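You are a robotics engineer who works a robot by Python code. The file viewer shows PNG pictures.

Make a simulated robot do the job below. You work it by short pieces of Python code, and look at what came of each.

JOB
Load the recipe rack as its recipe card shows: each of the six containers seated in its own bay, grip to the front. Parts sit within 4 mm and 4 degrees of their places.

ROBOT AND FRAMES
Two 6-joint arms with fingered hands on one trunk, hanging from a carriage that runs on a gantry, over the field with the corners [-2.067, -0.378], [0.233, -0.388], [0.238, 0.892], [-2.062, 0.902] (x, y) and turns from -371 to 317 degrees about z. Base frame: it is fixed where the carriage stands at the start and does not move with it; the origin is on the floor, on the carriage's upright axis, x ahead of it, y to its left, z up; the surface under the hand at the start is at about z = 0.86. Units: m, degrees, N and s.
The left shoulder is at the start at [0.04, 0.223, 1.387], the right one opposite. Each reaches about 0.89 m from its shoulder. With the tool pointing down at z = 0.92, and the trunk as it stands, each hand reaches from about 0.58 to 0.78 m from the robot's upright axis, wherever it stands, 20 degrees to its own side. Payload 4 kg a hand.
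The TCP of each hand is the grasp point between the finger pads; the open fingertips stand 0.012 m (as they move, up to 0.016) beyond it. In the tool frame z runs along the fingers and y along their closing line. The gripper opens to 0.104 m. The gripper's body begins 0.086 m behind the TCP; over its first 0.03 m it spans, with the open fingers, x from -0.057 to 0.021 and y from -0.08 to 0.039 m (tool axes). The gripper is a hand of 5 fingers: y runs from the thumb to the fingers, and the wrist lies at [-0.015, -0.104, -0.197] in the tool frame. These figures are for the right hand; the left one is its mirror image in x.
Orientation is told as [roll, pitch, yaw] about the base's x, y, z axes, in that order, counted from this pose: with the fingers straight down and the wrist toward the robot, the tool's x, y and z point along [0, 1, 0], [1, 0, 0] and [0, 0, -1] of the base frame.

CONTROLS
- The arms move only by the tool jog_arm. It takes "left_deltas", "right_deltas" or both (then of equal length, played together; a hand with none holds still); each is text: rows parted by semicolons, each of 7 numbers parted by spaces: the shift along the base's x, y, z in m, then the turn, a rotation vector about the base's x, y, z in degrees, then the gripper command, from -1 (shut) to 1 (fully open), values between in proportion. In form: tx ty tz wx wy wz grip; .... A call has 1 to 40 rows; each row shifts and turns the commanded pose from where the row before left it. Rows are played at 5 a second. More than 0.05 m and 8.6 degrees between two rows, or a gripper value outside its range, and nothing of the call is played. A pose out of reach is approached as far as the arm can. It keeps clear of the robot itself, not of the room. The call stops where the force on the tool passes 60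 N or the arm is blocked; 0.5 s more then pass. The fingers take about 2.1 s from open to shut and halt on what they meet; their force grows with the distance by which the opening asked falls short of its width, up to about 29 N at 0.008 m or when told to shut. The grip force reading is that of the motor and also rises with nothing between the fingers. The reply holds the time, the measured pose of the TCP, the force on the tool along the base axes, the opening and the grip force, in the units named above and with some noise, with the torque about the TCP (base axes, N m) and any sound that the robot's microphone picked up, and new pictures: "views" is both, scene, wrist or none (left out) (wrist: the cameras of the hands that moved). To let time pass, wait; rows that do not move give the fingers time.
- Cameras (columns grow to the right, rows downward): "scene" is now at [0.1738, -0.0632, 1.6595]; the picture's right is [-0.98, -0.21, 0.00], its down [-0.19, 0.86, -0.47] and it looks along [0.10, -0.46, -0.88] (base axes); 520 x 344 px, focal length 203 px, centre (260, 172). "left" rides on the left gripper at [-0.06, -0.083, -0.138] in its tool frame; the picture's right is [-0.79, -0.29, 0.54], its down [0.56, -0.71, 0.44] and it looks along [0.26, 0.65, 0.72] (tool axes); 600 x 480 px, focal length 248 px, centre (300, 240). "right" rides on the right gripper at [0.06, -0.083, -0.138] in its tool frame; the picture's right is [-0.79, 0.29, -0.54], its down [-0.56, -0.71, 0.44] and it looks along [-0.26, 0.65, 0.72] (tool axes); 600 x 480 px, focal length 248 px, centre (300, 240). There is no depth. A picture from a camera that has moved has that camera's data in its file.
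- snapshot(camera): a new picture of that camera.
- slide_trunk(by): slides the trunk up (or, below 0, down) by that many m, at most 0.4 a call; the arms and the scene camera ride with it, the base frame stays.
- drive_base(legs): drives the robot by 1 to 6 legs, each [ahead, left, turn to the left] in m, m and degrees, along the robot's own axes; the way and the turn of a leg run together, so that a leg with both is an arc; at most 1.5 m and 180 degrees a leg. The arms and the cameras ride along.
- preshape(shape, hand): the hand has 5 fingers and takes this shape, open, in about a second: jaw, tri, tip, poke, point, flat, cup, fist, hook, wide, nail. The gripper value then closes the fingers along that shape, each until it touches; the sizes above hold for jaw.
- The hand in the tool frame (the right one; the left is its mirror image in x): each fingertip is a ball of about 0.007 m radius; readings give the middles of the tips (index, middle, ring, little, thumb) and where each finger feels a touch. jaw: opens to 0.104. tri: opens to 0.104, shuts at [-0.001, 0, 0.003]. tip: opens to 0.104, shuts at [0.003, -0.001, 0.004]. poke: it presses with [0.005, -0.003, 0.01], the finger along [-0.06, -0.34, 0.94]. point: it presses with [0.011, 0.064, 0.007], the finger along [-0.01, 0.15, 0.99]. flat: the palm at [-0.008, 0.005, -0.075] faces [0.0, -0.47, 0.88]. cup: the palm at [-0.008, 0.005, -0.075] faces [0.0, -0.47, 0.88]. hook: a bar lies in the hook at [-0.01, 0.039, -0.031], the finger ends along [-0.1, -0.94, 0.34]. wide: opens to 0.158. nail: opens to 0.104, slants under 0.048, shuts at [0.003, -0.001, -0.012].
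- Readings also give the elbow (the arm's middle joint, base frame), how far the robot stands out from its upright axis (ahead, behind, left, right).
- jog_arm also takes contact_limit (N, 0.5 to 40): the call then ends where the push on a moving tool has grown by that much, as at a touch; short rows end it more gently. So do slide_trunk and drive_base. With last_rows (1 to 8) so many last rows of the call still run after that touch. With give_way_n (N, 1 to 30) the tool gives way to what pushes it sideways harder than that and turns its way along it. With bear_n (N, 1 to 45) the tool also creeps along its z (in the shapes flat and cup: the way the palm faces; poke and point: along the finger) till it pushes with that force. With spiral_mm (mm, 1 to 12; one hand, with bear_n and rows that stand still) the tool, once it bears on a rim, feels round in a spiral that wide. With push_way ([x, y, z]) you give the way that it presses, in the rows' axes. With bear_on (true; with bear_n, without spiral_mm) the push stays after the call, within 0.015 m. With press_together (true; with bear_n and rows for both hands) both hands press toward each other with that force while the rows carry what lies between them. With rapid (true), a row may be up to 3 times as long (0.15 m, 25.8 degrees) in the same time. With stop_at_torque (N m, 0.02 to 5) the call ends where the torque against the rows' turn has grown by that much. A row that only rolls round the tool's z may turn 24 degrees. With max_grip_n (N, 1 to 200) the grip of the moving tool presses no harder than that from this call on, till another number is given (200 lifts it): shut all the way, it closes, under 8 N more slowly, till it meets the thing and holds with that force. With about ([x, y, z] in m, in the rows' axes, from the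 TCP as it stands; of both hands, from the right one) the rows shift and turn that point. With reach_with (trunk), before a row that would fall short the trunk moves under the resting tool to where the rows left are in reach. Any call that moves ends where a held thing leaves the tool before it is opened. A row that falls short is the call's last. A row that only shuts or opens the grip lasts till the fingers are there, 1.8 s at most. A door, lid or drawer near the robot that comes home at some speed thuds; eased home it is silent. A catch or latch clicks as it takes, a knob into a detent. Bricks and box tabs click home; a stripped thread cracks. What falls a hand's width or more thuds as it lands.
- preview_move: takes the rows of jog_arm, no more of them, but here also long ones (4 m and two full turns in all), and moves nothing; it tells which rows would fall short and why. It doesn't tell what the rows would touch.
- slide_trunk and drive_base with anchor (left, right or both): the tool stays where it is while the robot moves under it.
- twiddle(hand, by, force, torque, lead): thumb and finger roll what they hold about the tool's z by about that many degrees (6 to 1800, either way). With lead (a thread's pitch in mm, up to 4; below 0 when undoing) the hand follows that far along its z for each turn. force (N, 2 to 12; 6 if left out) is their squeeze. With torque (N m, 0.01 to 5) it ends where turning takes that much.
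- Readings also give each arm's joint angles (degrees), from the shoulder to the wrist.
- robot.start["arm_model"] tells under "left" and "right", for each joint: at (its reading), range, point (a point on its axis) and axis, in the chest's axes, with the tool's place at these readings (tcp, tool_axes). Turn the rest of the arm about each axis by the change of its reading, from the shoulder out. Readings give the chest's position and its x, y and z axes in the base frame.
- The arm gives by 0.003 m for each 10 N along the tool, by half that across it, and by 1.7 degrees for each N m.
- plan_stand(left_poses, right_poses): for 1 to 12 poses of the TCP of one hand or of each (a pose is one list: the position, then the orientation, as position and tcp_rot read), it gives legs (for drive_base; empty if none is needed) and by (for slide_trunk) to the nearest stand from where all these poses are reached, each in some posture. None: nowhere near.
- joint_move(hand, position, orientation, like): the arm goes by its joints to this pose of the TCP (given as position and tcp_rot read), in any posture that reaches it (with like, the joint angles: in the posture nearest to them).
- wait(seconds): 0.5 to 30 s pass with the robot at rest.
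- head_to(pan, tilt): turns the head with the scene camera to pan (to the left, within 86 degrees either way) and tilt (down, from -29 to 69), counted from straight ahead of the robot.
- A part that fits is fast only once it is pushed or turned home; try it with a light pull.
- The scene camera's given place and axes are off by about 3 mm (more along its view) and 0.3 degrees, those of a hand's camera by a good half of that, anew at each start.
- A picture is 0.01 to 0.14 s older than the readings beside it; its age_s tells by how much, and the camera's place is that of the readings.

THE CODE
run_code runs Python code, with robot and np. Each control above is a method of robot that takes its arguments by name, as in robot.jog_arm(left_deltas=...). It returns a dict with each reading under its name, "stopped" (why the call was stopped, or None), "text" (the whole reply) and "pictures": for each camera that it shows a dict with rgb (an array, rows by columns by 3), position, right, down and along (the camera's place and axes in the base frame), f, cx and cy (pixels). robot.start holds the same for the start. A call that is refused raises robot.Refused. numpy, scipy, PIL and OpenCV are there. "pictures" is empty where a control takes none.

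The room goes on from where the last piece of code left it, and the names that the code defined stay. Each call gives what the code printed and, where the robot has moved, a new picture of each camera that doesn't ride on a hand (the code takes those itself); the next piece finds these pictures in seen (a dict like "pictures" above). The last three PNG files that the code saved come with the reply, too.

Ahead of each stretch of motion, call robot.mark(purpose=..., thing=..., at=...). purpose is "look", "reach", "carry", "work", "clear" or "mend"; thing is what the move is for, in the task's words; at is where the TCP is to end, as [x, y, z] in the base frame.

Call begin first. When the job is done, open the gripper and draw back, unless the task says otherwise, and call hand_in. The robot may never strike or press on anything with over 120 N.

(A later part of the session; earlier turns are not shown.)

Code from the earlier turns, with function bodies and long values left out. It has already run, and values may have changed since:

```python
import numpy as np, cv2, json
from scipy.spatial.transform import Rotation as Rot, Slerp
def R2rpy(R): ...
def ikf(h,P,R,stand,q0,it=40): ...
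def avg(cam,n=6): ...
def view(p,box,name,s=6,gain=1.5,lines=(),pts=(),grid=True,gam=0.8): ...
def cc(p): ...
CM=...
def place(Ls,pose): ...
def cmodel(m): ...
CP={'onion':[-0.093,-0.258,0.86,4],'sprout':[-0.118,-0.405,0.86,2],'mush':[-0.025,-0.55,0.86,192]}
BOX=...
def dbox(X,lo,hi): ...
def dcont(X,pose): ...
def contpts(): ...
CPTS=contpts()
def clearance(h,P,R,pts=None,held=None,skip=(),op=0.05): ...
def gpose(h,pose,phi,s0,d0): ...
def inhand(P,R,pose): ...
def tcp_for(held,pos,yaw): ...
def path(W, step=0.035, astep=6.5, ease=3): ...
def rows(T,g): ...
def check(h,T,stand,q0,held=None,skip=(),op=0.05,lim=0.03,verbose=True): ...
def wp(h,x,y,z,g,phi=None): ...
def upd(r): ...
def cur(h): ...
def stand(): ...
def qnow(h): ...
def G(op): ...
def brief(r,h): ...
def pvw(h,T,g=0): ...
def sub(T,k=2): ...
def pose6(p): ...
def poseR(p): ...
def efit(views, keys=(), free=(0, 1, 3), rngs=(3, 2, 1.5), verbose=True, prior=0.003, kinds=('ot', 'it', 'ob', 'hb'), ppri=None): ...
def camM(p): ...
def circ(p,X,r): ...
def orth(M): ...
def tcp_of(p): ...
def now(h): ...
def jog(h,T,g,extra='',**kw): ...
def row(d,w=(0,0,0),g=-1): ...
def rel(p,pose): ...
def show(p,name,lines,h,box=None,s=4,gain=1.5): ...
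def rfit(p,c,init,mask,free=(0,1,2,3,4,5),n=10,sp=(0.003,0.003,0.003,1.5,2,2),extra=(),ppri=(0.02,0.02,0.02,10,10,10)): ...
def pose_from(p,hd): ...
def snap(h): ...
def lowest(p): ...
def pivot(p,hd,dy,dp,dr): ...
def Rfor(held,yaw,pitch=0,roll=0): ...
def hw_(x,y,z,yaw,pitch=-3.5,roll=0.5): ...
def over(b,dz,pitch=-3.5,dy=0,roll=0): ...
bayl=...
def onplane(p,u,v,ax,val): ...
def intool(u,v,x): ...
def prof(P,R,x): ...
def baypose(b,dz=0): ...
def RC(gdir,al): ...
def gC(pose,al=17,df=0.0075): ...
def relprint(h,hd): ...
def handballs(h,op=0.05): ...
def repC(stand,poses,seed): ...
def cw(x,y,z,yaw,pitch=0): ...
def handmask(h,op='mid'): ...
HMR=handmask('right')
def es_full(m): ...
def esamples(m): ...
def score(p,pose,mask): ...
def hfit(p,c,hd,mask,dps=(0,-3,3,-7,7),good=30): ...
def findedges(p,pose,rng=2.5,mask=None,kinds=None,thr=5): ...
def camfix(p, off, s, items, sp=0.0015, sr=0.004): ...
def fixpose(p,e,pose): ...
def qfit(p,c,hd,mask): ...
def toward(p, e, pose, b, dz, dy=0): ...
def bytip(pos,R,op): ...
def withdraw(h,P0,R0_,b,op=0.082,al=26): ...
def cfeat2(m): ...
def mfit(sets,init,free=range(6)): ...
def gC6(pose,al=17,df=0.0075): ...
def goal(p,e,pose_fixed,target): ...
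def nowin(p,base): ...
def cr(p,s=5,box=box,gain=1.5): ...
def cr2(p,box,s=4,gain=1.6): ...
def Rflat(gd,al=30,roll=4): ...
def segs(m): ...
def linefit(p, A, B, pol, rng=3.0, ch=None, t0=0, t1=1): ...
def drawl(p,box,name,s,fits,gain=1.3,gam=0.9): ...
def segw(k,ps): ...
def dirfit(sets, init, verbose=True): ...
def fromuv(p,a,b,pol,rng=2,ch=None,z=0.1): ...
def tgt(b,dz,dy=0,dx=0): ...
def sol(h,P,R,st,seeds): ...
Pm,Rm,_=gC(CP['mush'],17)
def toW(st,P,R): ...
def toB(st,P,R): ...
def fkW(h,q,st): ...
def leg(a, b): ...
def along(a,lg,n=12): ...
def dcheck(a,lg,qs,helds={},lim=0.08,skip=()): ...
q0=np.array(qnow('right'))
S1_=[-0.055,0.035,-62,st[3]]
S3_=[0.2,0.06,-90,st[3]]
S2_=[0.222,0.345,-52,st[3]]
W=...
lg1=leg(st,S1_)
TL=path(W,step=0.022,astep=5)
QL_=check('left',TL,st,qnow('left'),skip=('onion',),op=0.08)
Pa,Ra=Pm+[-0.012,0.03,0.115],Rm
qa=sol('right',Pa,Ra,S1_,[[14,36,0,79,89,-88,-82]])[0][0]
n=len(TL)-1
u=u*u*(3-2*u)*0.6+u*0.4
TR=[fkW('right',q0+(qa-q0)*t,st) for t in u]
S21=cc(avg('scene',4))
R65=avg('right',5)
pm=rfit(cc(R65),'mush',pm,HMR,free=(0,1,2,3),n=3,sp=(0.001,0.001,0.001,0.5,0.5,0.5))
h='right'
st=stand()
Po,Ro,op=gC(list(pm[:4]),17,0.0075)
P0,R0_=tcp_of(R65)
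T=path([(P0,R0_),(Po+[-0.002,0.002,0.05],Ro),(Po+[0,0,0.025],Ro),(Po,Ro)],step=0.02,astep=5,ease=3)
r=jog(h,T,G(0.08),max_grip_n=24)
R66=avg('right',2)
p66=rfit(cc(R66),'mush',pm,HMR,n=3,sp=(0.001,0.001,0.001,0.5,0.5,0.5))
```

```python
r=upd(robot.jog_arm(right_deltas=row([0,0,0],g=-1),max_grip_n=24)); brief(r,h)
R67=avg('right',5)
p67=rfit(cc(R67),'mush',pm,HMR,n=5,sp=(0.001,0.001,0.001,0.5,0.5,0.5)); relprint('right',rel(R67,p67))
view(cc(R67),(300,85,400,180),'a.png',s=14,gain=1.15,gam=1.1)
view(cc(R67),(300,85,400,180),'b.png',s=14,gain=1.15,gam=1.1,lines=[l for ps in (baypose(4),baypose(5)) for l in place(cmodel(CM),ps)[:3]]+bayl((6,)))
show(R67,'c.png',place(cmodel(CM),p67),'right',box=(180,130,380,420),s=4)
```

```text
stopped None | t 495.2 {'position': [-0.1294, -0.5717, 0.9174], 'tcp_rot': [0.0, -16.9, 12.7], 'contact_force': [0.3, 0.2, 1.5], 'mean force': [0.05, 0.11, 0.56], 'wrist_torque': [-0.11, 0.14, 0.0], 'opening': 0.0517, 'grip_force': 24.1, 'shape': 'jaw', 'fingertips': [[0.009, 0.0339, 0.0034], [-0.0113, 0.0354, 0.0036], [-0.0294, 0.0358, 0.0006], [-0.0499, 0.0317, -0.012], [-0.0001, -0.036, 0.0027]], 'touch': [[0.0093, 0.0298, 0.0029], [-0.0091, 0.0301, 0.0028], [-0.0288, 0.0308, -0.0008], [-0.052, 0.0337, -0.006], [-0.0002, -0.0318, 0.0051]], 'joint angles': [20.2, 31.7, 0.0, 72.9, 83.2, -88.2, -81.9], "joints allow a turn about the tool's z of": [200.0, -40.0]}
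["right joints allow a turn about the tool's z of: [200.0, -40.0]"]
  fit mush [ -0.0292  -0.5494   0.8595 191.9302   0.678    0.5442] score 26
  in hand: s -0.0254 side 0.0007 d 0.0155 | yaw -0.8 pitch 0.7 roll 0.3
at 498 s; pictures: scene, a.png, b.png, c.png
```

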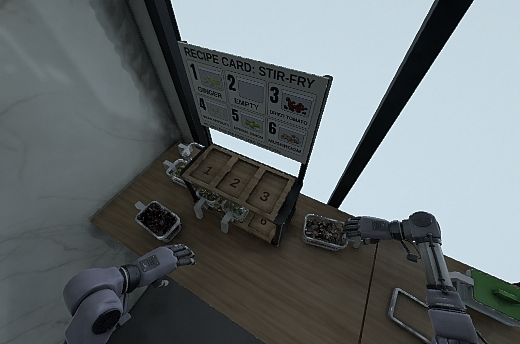

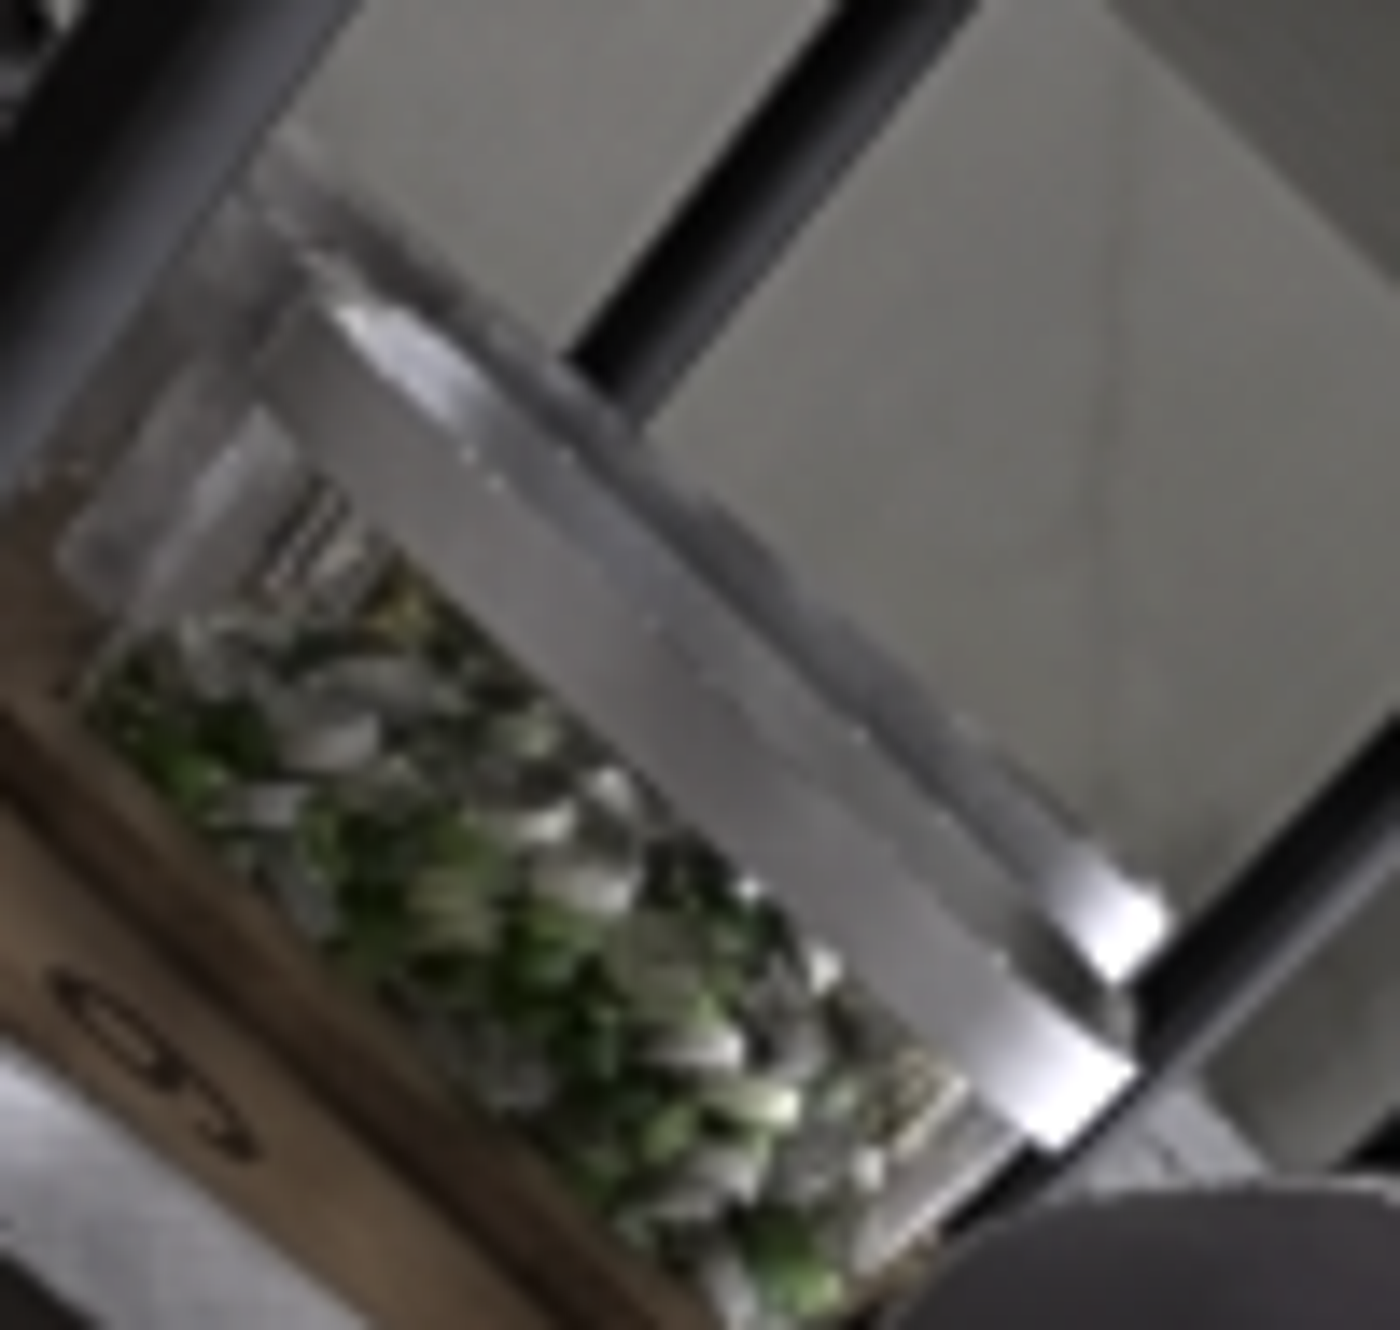

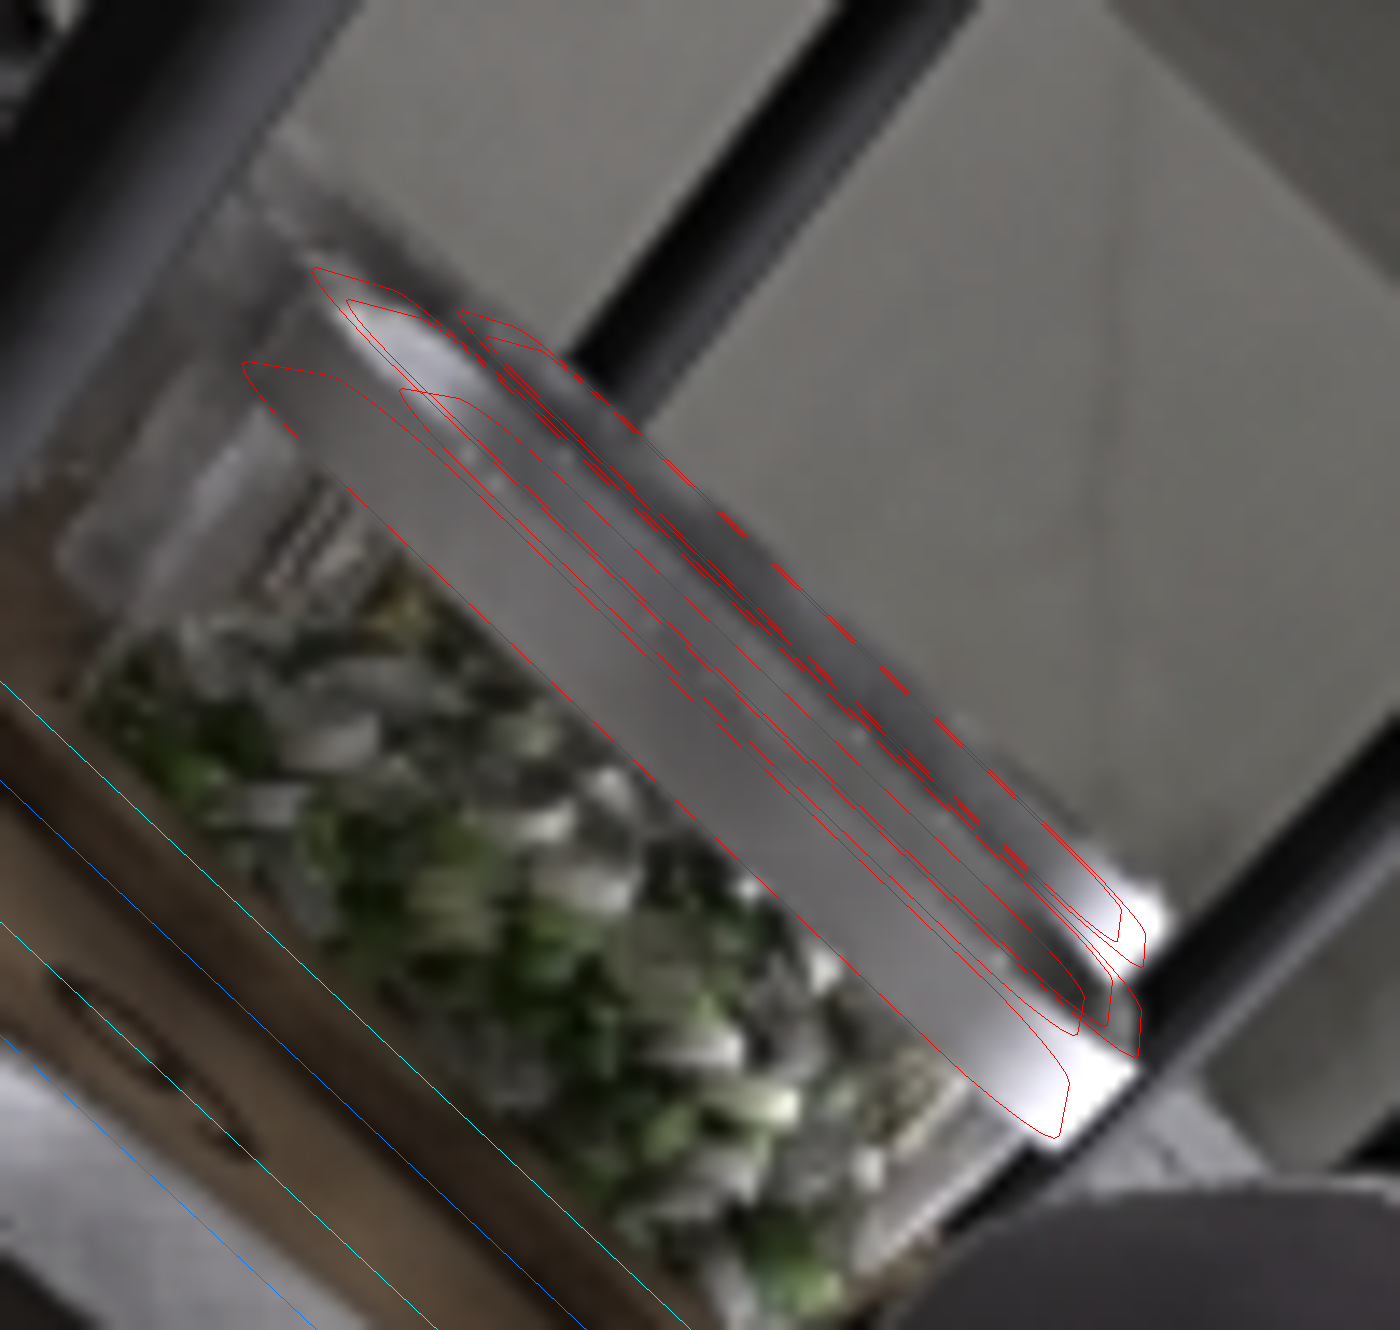

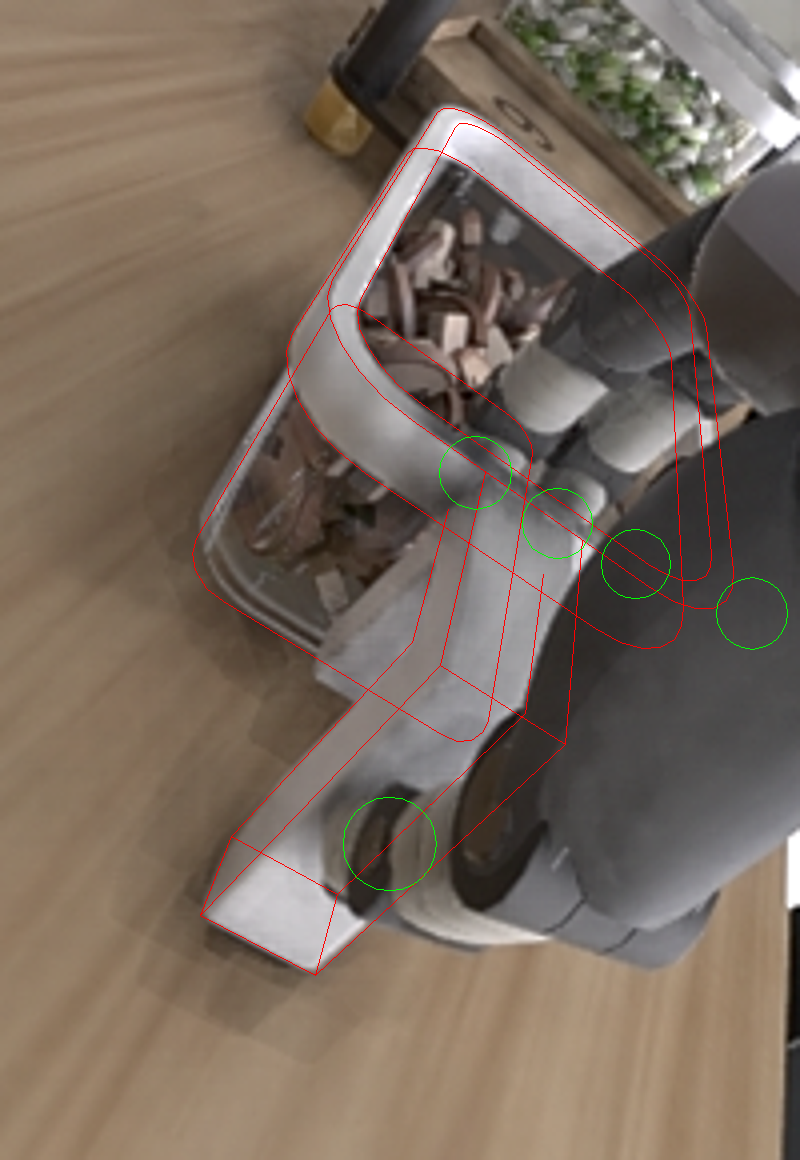

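```python
pm6=[-0.029,-0.549,0.8596,192.2,0,0]; held=rel(R67,pm6); relprint('right',held); P0,R0_=tcp_of(R67); st=stand()
CP_m=CP.pop('mush')
W=[(P0,R0_),(P0+[-0.004,0.003,0.025],R0_),cw(-0.17,-0.52,0.98,178),cw(-0.255,-0.42,0.995,135)]
T=path(W,step=0.024,astep=4.5,ease=4)
Q=check(h,T,st,qnow(h),held=held,op=0.057,lim=0.06); print(Q[::3].round(),Q[-1].round())
lg2=leg(st,S2_); print(lg2); dcheck(st,lg2,{'right':Q[-1],'left':qnow('left')},{'right':held},lim=0.12)
Pe,Re=fkW('right',Q[-1],S2_); print(Pe,R2rpy(Re))
W2=[(Pe,Re),cw(0.17,-0.195,0.99,103),cw(0.195,-0.255,0.987,91),over(6,0.029,0,0.075)]
T2=path(W2,step=0.024,astep=4.5,ease=4); Q2=check(h,T2,S2_,Q[-1],held=held,op=0.057,lim=0.04); print(Q2[::2].round())
pvw(h,T,-1)
```

```text
in hand: s -0.0244 side 0.0001 d 0.0169 | yaw -0.5 pitch -0.0 roll -0.2
n 19 margin -189 err 0.0607 qmin [ -55.   32.    0.   73.   83.  -88. -306.] qmax [ 20. 102.   0. 124. 353.   2. -55.] maxstep 114.0 
    {('hand', 'table'): (0.036, 0), ('cont', 'table'): (-0.0, 0), ('wrist', 'window'): (0.042, 0), ('fore', 'window'): (0.045, 0), ('cont', 'lowboard'): (0.051, 0), ('cont', 'postRb'): (0.053, 0), ('cont', 'parts'): (0.013, 19), ('hand', 'parts'): (0.045, 11)}
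[[  20.   32.    0.   73.   83.  -88.  -82.]
 [  18.   35.    0.   79.   86.  -88.  -78.]
 [   1.   48.    0.  100.   96.  -69.  -63.]
 [ -22.   70.    0.  114.  105.  -35.  -55.]
 [ -49.  102.    0.  105.  219.  -18. -146.]
 [ -41.   74.    0.  109.  251.    2. -192.]
 [ -54.   60.    0.  124.  348.  -16. -304.]] [ -54.   59.    0.  124.  345.  -18. -301.]
[-0.11149691567854886, 0.4029011424982173, 10.179281763541084]
  drive right {('hand', 'table'): (0.077, 0), ('cont', 'table'): (0.03, 0), ('hand', 'parts'): (0.012, 0), ('cont', 'parts'): (-0.007, 0), ('cont', 'lowboard'): (0.02, 6), ('cont', 'postR'): (0.014, 6), ('cont', 'upboard'): (0.116, 6), ('cont', 'onion'): (0.102, 10)}
  drive left {('hand', 'tomato'): (0.118, 2)}
  base path x max 0.222
[ 0.1387 -0.1252  0.9599] [ -1.4565 -13.4489 -34.2065]
n 20 margin -187 err 0.0001 qmin [ -54.    8.    0.  103.  334.  -66. -322.] qmax [   2.   59.    0.  133.  351.  -18. -300.] maxstep 5.0 
    {('cont', 'table'): (0.031, 0), ('cont', 'lowboard'): (0.017, 20), ('cont', 'postR'): (0.02, 15), ('cont', 'onion'): (0.023, 20)}
[[ -54.   59.    0.  124.  345.  -18. -301.]
 [ -53.   58.    0.  126.  344.  -20. -300.]
 [ -51.   52.    0.  129.  348.  -27. -305.]
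 [ -45.   41.    0.  132.  351.  -37. -313.]
 [ -38.   30.    0.  133.  351.  -46. -319.]
 [ -29.   21.    0.  131.  347.  -55. -321.]
 [ -21.   13.    0.  127.  341.  -61. -322.]
 [ -11.    8.    0.  119.  334.  -65. -319.]
 [  -4.   10.    0.  111.  335.  -66. -317.]
 [   0.   13.    0.  106.  337.  -65. -316.]
 [   2.   14.    0.  103.  338.  -64. -315.]]
  PV: right hand would fall short: row 11, 12, 13, 14, 15, 16, 17, 18 (row 11: the arm can't take that pose from this posture; short by 0.004 m and 1.0 degrees; the last pose is in reach with the trunk moved by 0.1 m; with reach_with the robot looks for a place from
at 503 s; pictures: scene
```

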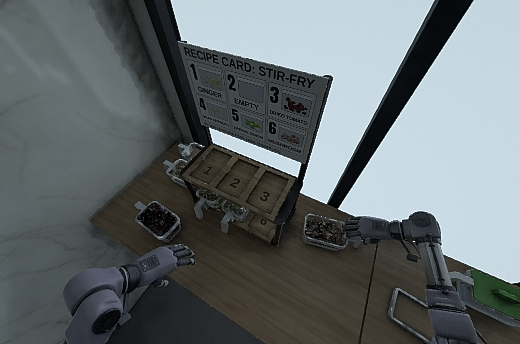

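```python
BOX['parts']=([-0.80,-0.52,0.86],[-0.25,-0.19,0.905])
SS_=along(st,lg2,14); out=[]
qs=np.array(qnow(h))
for yaw in (192,180,165,150,135):
    for x in np.arange(-0.28,-0.09,0.03):
        for y in np.arange(-0.52,-0.33,0.03):
            P,R=cw(x,y,0.985,yaw); q,e,pts,m=ikf(h,P,R,st,[0,35,0,105,60,-70,-40],it=25)
            if e>1e-3 or m.min()<8 or q[5]>-33 or q[1]<0 or abs(q[4])>140: continue
            Pb_,Rb_=toB(st,P,R); dmin=1
            for s_ in SS_:
                Pw,Rw=toW(s_,Pb_,Rb_); Y=(CPTS@held[1].T+held[0])@Rw.T+Pw
                dmin=min(dmin,dbox(Y[:,:3]*[1,1,0]+[0,0,0.9],*BOX['lowboard']).min(),dcont(Y,CP['onion']).min())
            out.append((round(dmin,3),yaw,round(x,2),round(y,2),q.round().tolist(),round(m.min())))
out.sort(reverse=True)
for o in out[:25]: print(o)
```

```text
(np.float64(0.084), 192, np.float64(-0.13), np.float64(-0.34), [-30.0, 61.0, 0.0, 134.0, 92.0, -47.0, -56.0], 10)
(np.float64(0.08), 192, np.float64(-0.16), np.float64(-0.37), [-31.0, 73.0, 0.0, 127.0, 109.0, -40.0, -68.0], 17)
(np.float64(0.075), 192, np.float64(-0.19), np.float64(-0.4), [-30.0, 79.0, 0.0, 119.0, 124.0, -41.0, -81.0], 25)
(np.float64(0.07), 192, np.float64(-0.22), np.float64(-0.43), [-27.0, 80.0, 0.0, 111.0, 131.0, -48.0, -88.0], 33)
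(np.float64(0.068), 192, np.float64(-0.1), np.float64(-0.34), [-23.0, 46.0, 0.0, 134.0, 82.0, -62.0, -52.0], 10)
(np.float64(0.063), 192, np.float64(-0.13), np.float64(-0.37), [-23.0, 58.0, 0.0, 129.0, 94.0, -53.0, -58.0], 15)
(np.float64(0.063), 192, np.float64(-0.25), np.float64(-0.46), [-22.0, 77.0, 0.0, 102.0, 131.0, -57.0, -90.0], 33)
(np.float64(0.057), 192, np.float64(-0.16), np.float64(-0.4), [-23.0, 66.0, 0.0, 122.0, 107.0, -50.0, -67.0], 22)
(np.float64(0.056), 192, np.float64(-0.28), np.float64(-0.49), [-15.0, 72.0, 0.0, 93.0, 128.0, -67.0, -91.0], 36)
(np.float64(0.052), 192, np.float64(-0.19), np.float64(-0.43), [-21.0, 70.0, 0.0, 114.0, 116.0, -52.0, -75.0], 30)
(np.float64(0.045), 192, np.float64(-0.22), np.float64(-0.46), [-17.0, 70.0, 0.0, 106.0, 121.0, -59.0, -81.0], 38)
(np.float64(0.043), 192, np.float64(-0.1), np.float64(-0.37), [-17.0, 45.0, 0.0, 129.0, 85.0, -65.0, -53.0], 15)
(np.float64(0.038), 192, np.float64(-0.13), np.float64(-0.4), [-17.0, 54.0, 0.0, 123.0, 95.0, -60.0, -59.0], 21)
(np.float64(0.038), 192, np.float64(-0.25), np.float64(-0.49), [-12.0, 68.0, 0.0, 97.0, 121.0, -67.0, -85.0], 43)
(np.float64(0.035), 180, np.float64(-0.13), np.float64(-0.37), [-32.0, 61.0, 0.0, 134.0, 82.0, -38.0, -44.0], 10)
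(np.float64(0.033), 192, np.float64(-0.16), np.float64(-0.43), [-15.0, 60.0, 0.0, 117.0, 105.0, -59.0, -67.0], 27)
(np.float64(0.031), 192, np.float64(-0.28), np.float64(-0.52), [-4.0, 65.0, 0.0, 87.0, 119.0, -76.0, -87.0], 39)
(np.float64(0.027), 192, np.float64(-0.19), np.float64(-0.46), [-13.0, 63.0, 0.0, 109.0, 111.0, -62.0, -73.0], 35)
(np.float64(0.022), 192, np.float64(-0.22), np.float64(-0.49), [-8.0, 63.0, 0.0, 100.0, 114.0, -68.0, -78.0], 44)
(np.float64(0.022), 180, np.float64(-0.22), np.float64(-0.46), [-30.0, 83.0, 0.0, 110.0, 135.0, -36.0, -84.0], 29)
(np.float64(0.021), 192, np.float64(-0.1), np.float64(-0.4), [-12.0, 44.0, 0.0, 124.0, 86.0, -69.0, -55.0], 20)
(np.float64(0.021), 180, np.float64(-0.1), np.float64(-0.37), [-24.0, 45.0, 0.0, 134.0, 74.0, -54.0, -41.0], 10)
(np.float64(0.017), 192, np.float64(-0.13), np.float64(-0.43), [-11.0, 51.0, 0.0, 118.0, 95.0, -66.0, -61.0], 26)
(np.float64(0.017), 192, np.float64(-0.25), np.float64(-0.52), [-2.0, 61.0, 0.0, 90.0, 114.0, -76.0, -82.0], 39)
(np.float64(0.015), 180, np.float64(-0.13), np.float64(-0.4), [-25.0, 58.0, 0.0, 129.0, 86.0, -44.0, -47.0], 15)
at 503 s; pictures: none, as the robot has not moved
```

```python
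W=[(P0,R0_),(P0+[-0.003,0.005,0.025],R0_),cw(-0.134,-0.52,0.975,192),cw(-0.135,-0.38,0.99,191)]
T=path(W,step=0.026,astep=4.5,ease=4)
Q=check(h,T,st,qnow(h),held=held,op=0.057,lim=0.06); print(Q[-1].round())
dcheck(st,lg2,{'right':Q[-1]},{'right':held},lim=0.12)
Pe,Re=fkW('right',Q[-1],S2_); print(Pe,R2rpy(Re))
W2=[(Pe,Re),cw(0.215,-0.135,0.99,160),cw(0.205,-0.185,0.99,112),cw(0.198,-0.245,0.988,92),over(6,0.029,0,0.075)]
T2=path(W2,step=0.024,astep=5,ease=4); Q2=check(h,T2,S2_,Q[-1],held=held,op=0.057,lim=0.05); print(Q2[::2].round())
pvw(h,T,-1)
```

```text
n 13 margin 16 err 0.0001 qmin [-23.  32.   0.  73.  83. -88. -82.] qmax [ 20.  61.   0. 128.  97. -51. -58.] maxstep 8.0 
    {('hand', 'table'): (0.036, 0), ('cont', 'table'): (-0.0, 0), ('wrist', 'window'): (0.042, 0), ('fore', 'window'): (0.045, 0), ('cont', 'lowboard'): (0.051, 0), ('cont', 'postRb'): (0.053, 0), ('cont', 'postR'): (0.054, 9)}
[-23.  61.   0. 128.  97. -51. -58.]
  drive right {('hand', 'table'): (0.105, 0), ('cont', 'table'): (0.073, 9), ('cont', 'lowboard'): (0.068, 1), ('cont', 'upboard'): (0.093, 1), ('cont', 'postR'): (0.062, 1), ('hand', 'parts'): (0.091, 0), ('cont', 'parts'): (0.085, 0), ('hand', 'upboard'): (0.113, 4), ('hand', 'postR'): (0.112, 3)}
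  base path x max 0.222
[ 0.2165 -0.0755  0.9907] [ -0.2094 -17.0057  21.7596]
n 30 margin 11 err 0.0001 qmin [-34.   5.   0. 103. -27. -66. -58.] qmax [  2.  66.   0. 133.  97. -29.  45.] maxstep 9.0 
    {('cont', 'onion'): (0.02, 25), ('cont', 'lowboard'): (0.017, 30), ('cont', 'postR'): (0.02, 27)}
[[-23.  61.   0. 128.  97. -51. -58.]
 [-25.  62.   0. 128.  96. -47. -56.]
 [-28.  65.   0. 130.  91. -39. -49.]
 [-33.  65.   0. 131.  78. -30. -34.]
 [-34.  60.   0. 132.  60. -29. -17.]
 [-34.  52.   0. 133.  44. -32.  -4.]
 [-32.  44.   0. 133.  31. -38.   5.]
 [-30.  34.   0. 133.  20. -44.  12.]
 [-28.  25.   0. 133.   9. -49.  16.]
 [-24.  17.   0. 132.  -1. -54.  20.]
 [-21.  10.   0. 129. -10. -58.  24.]
 [-16.   6.   0. 125. -20. -61.  31.]
 [-10.   6.   0. 119. -27. -65.  39.]
 [ -4.  10.   0. 111. -25. -66.  43.]
 [  0.  13.   0. 106. -23. -65.  44.]
 [  2.  14.   0. 103. -22. -64.  45.]]
  PV: every row is in reach
at 508 s; pictures: scene
```

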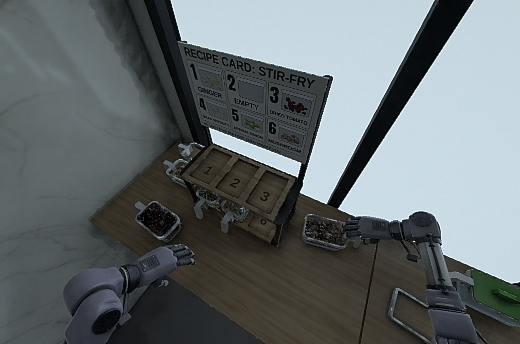

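```python
robot.mark(purpose='carry',thing='mushroom container',at=[float(x) for x in over(6,0,0)[0]])
r=jog(h,T,-1)
R68=avg('right',2)
p68,sc=qfit(R68,'onion',held,HMR)
show(R68,'a.png',place(cmodel(CM),p68),'right',box=(100,40,450,420),s=3)
ok=r['stopped'] is None and abs(p68[4])<3.5 and abs(p68[5])<4 and sc>15
if ok:
    r=upd(robot.drive_base(legs=[leg(stand(),S2_)])); print(r['stopped'],stand(),r['robot x, y, heading']); brief(r,'right')
    R69=avg('right',2); p69,sc=qfit(R69,'onion',rel(R68,p68),HMR)
    show(R69,'b.png',place(cmodel(CM),p69),'right',box=(100,40,450,420),s=3)
```

```text
stopped None | t 511.5 {'position': [-0.137, -0.3797, 0.9898], 'tcp_rot': [0.0, -17.1, 11.4], 'contact_force': [0.7, -0.3, -2.8], 'wrist_torque': [-0.04, 0.25, 0.0], 'opening': 0.0494, 'grip_force': 24.0, 'shape': 'jaw', 'fingertips': [[0.009, 0.0339, 0.0034], [-0.0113, 0.0354, 0.0036], [-0.0295, 0.0346, 0.0006], [-0.0491, 0.0289, -0.0126], [0.0004, -0.0343, 0.003]], 'touch': [[0.0086, 0.03, 0.0035], [-0.0103, 0.0297, 0.0035], [-0.0291, 0.0307, 0.0], [-0.0467, 0.0318, -0.0059], [0.0014, -0.0307, 0.005]], 'joint angles': [-23.8, 61.6, 0.0, 127.6, 97.6, -50.1, -58.8], "joints allow a turn about the tool's z of": [110.0, -60.0]}
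["right joints allow a turn about the tool's z of: [110.0, -60.0]"]
  at [-0.1367 -0.378   0.9893] [ -0.1275 -17.189   11.5006] off [-0.0017  0.002  -0.0007] [ 0.1135 -0.1638 -0.0554]
  fit [  -0.0336   -0.3585    0.9323 -170.4316    1.7361   -0.4574] score 26
  in hand: s -0.0249 side 0.0017 d 0.0141 | yaw -1.9 pitch 1.5 roll -0.6
None [0.2192, 0.3475, -51.92451183900335, 1.3864] [0.2185, 0.3453, -51.8]
stopped None | t 517.7 {'position': [0.2124, -0.0748, 0.9893], 'tcp_rot': [0.0, -17.2, 21.7], 'contact_force': [-0.2, 0.6, -2.3], 'wrist_torque': [-0.05, 0.22, -0.02], 'opening': 0.0488, 'grip_force': 23.9, 'shape': 'jaw', 'fingertips': [[0.009, 0.0339, 0.0034], [-0.01, 0.0336, 0.0032], [-0.0294, 0.0361, -0.0002], [-0.0491, 0.0289, -0.0126], [0.0003, -0.0355, 0.0026]], 'touch': [[0.0091, 0.03, 0.0019], [-0.0097, 0.0301, 0.0029], [-0.0293, 0.0315, -0.001], [-0.0474, 0.0304, -0.0072], [0.0005, -0.0313, 0.0054]], 'joint angles': [-23.7, 61.5, 0.0, 127.6, 97.6, -50.2, -58.8]}
  fit [   0.3093   -0.0366    0.9321 -158.5427    1.3517    0.6966] score 23
  in hand: s -0.0251 side 0.0000 d 0.0150 | yaw -0.4 pitch 1.2 roll 0.6
at 519 s; pictures: scene, a.png, b.png
```

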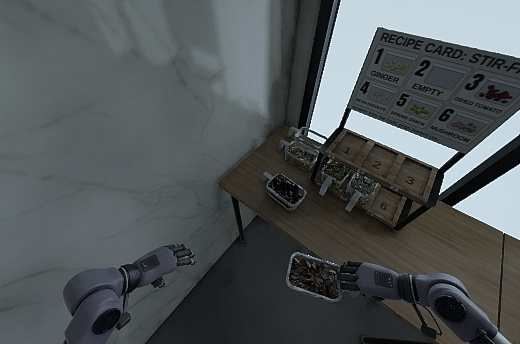

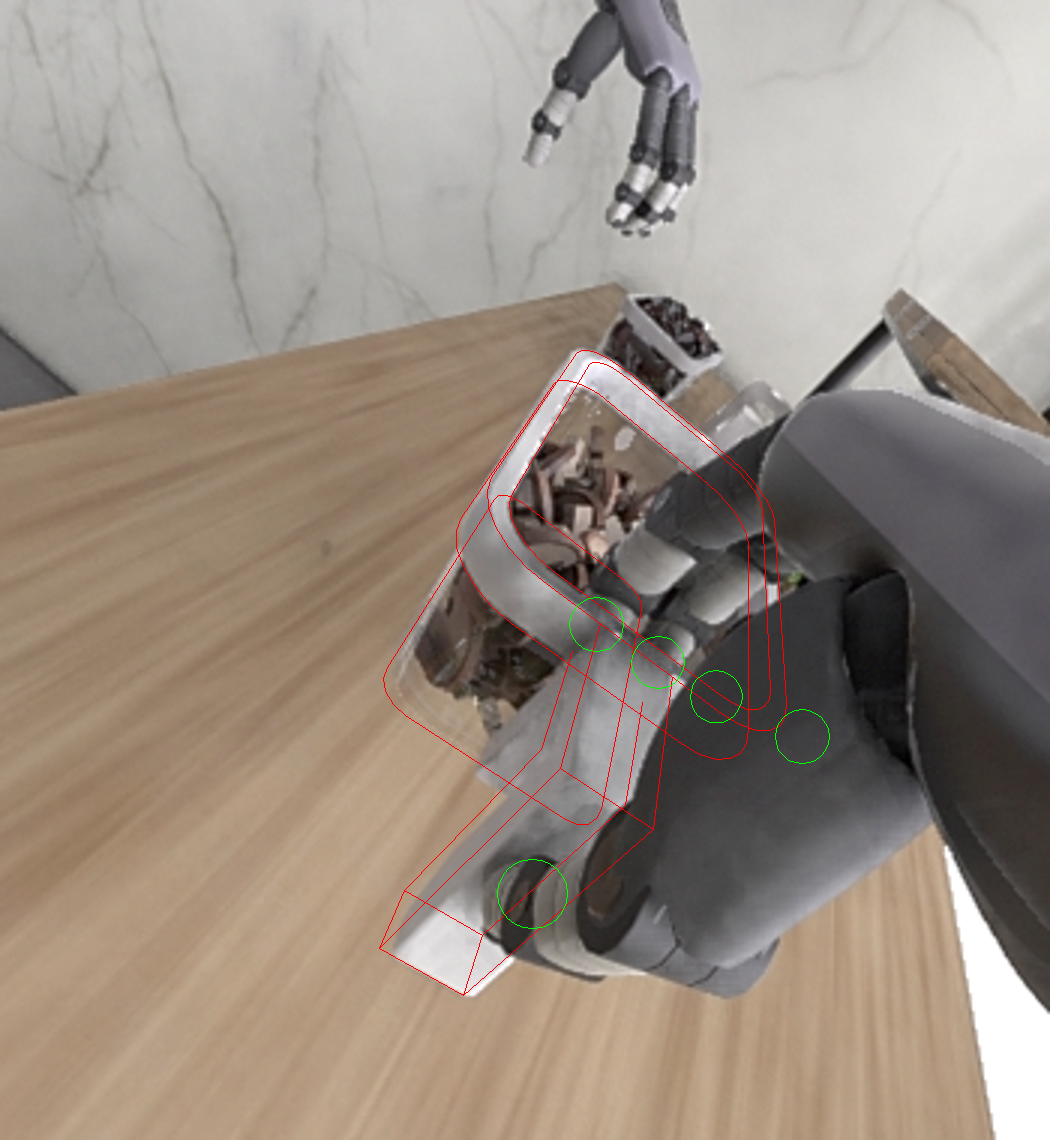

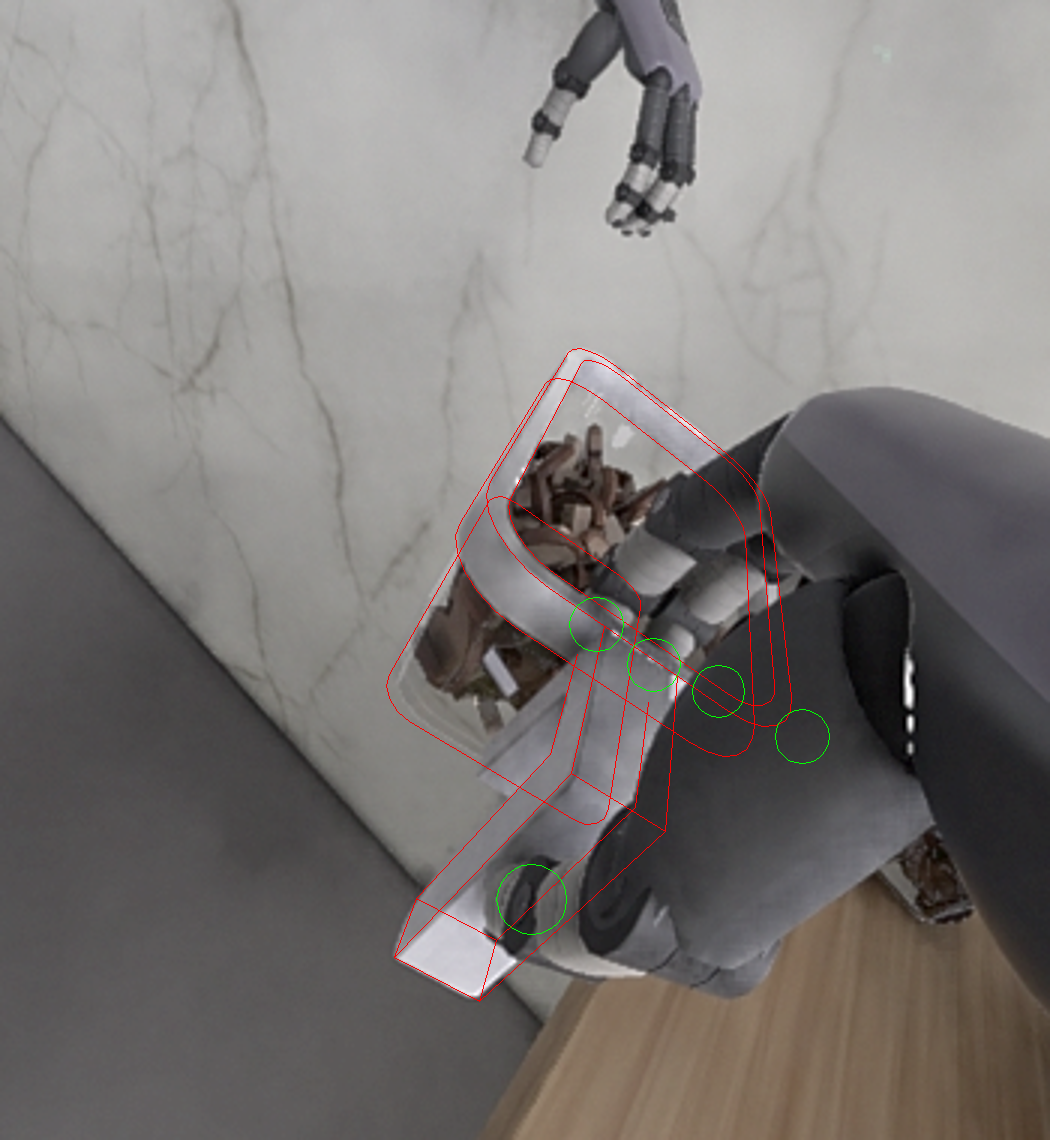

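```python
held=rel(R69,p69); st=stand(); P0,R0_=tcp_of(R69)
W2=[(P0,R0_),cw(0.215,-0.135,0.99,160),cw(0.205,-0.185,0.99,112),cw(0.199,-0.245,0.988,92),over(6,0.029,0,0.075)]
T2=path(W2,step=0.024,astep=5,ease=4); Q2=check(h,T2,st,qnow(h),held=held,op=0.057,lim=0.04)
r=jog(h,T2,-1)
R70=avg('right',3); p70,sc=qfit(R70,'onion',held,HMR)
show(R70,'a.png',place(cmodel(CM),p70)+bayl(),'right',box=(20,90,380,420),s=4)
```

```text
n 30 margin 11 err 0.0001 qmin [-33.   6.   0. 103. -25. -67. -59.] qmax [  3.  65.   0. 133.  98. -31.  44.] maxstep 9.0 
    {('cont', 'onion'): (0.02, 25), ('cont', 'lowboard'): (0.017, 30), ('cont', 'postR'): (0.021, 29)}
stopped None | t 530.2 {'position': [0.1983, -0.3264, 0.9864], 'tcp_rot': [0.8, -15.3, -90.2], 'contact_force': [0.3, -0.2, -2.0], 'wrist_torque': [0.2, 0.01, 0.03], 'opening': 0.0485, 'grip_force': 23.9, 'shape': 'jaw', 'fingertips': [[0.009, 0.0339, 0.0034], [-0.0112, 0.0352, 0.0033], [-0.0295, 0.0352, 0.0008], [-0.049, 0.029, -0.0129], [0.0003, -0.0355, 0.0026]], 'touch': [[0.0089, 0.0299, 0.0035], [-0.0098, 0.0298, 0.003], [-0.0294, 0.0312, 0.0001], None, [-0.0002, -0.0308, 0.0048]], 'joint angles': [3.4, 14.5, 0.0, 103.5, -19.5, -66.4, 44.4], "joints allow a turn about the tool's z of": [100.0, -150.0]}
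["right joints allow a turn about the tool's z of: [100.0, -150.0]"]
  at [ 0.1982 -0.3275  0.9868] [  0.5804 -15.7787 -89.9873] off [-0.0005  0.0009  0.    ] [ 0.0412  0.0301 -0.1025]
  fit [ 0.1979 -0.431   0.9281 89.355   0.6612 -0.3981] score 24
  in hand: s -0.0250 side 0.0005 d 0.0145 | yaw -0.8 pitch 1.9 roll 0.1
at 533 s; pictures: scene, a.png
```

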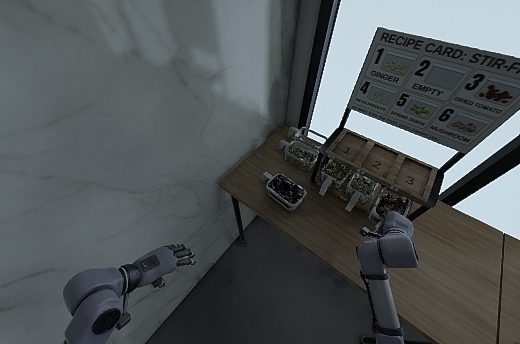

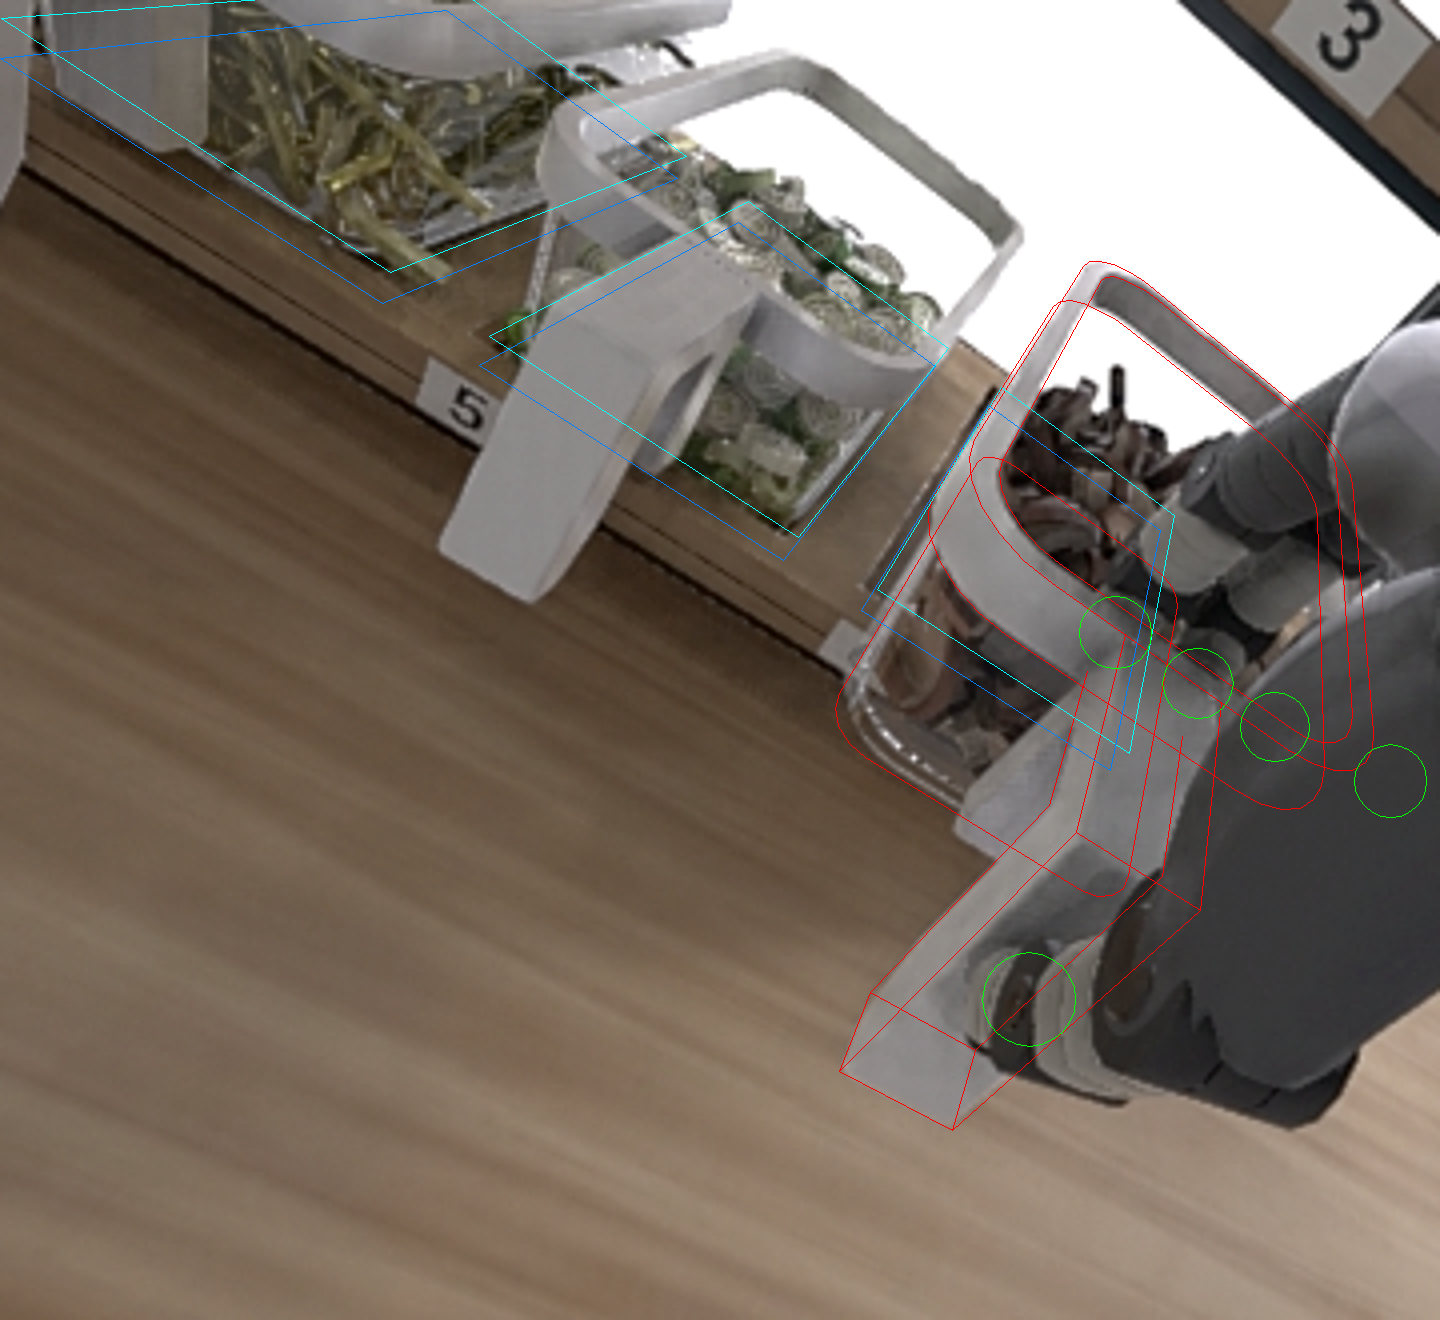

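```python
R71=avg('right',4)
view(cc(R71),(100,140,280,270),'a.png',s=8,gain=2.0,lines=[l for l in bayl() if l[1]==(0,255,255)])
view(cc(R71),(100,140,280,270),'b.png',s=8,gain=2.0)
view(cc(R71),(0,0,290,190),'c.png',s=5,gain=1.4,lines=place(cmodel(CM),baypose(4))[:3]+place(cmodel(CM),baypose(5))[:3])
```

```text
at 539 s; pictures: a.png, b.png, c.png
```

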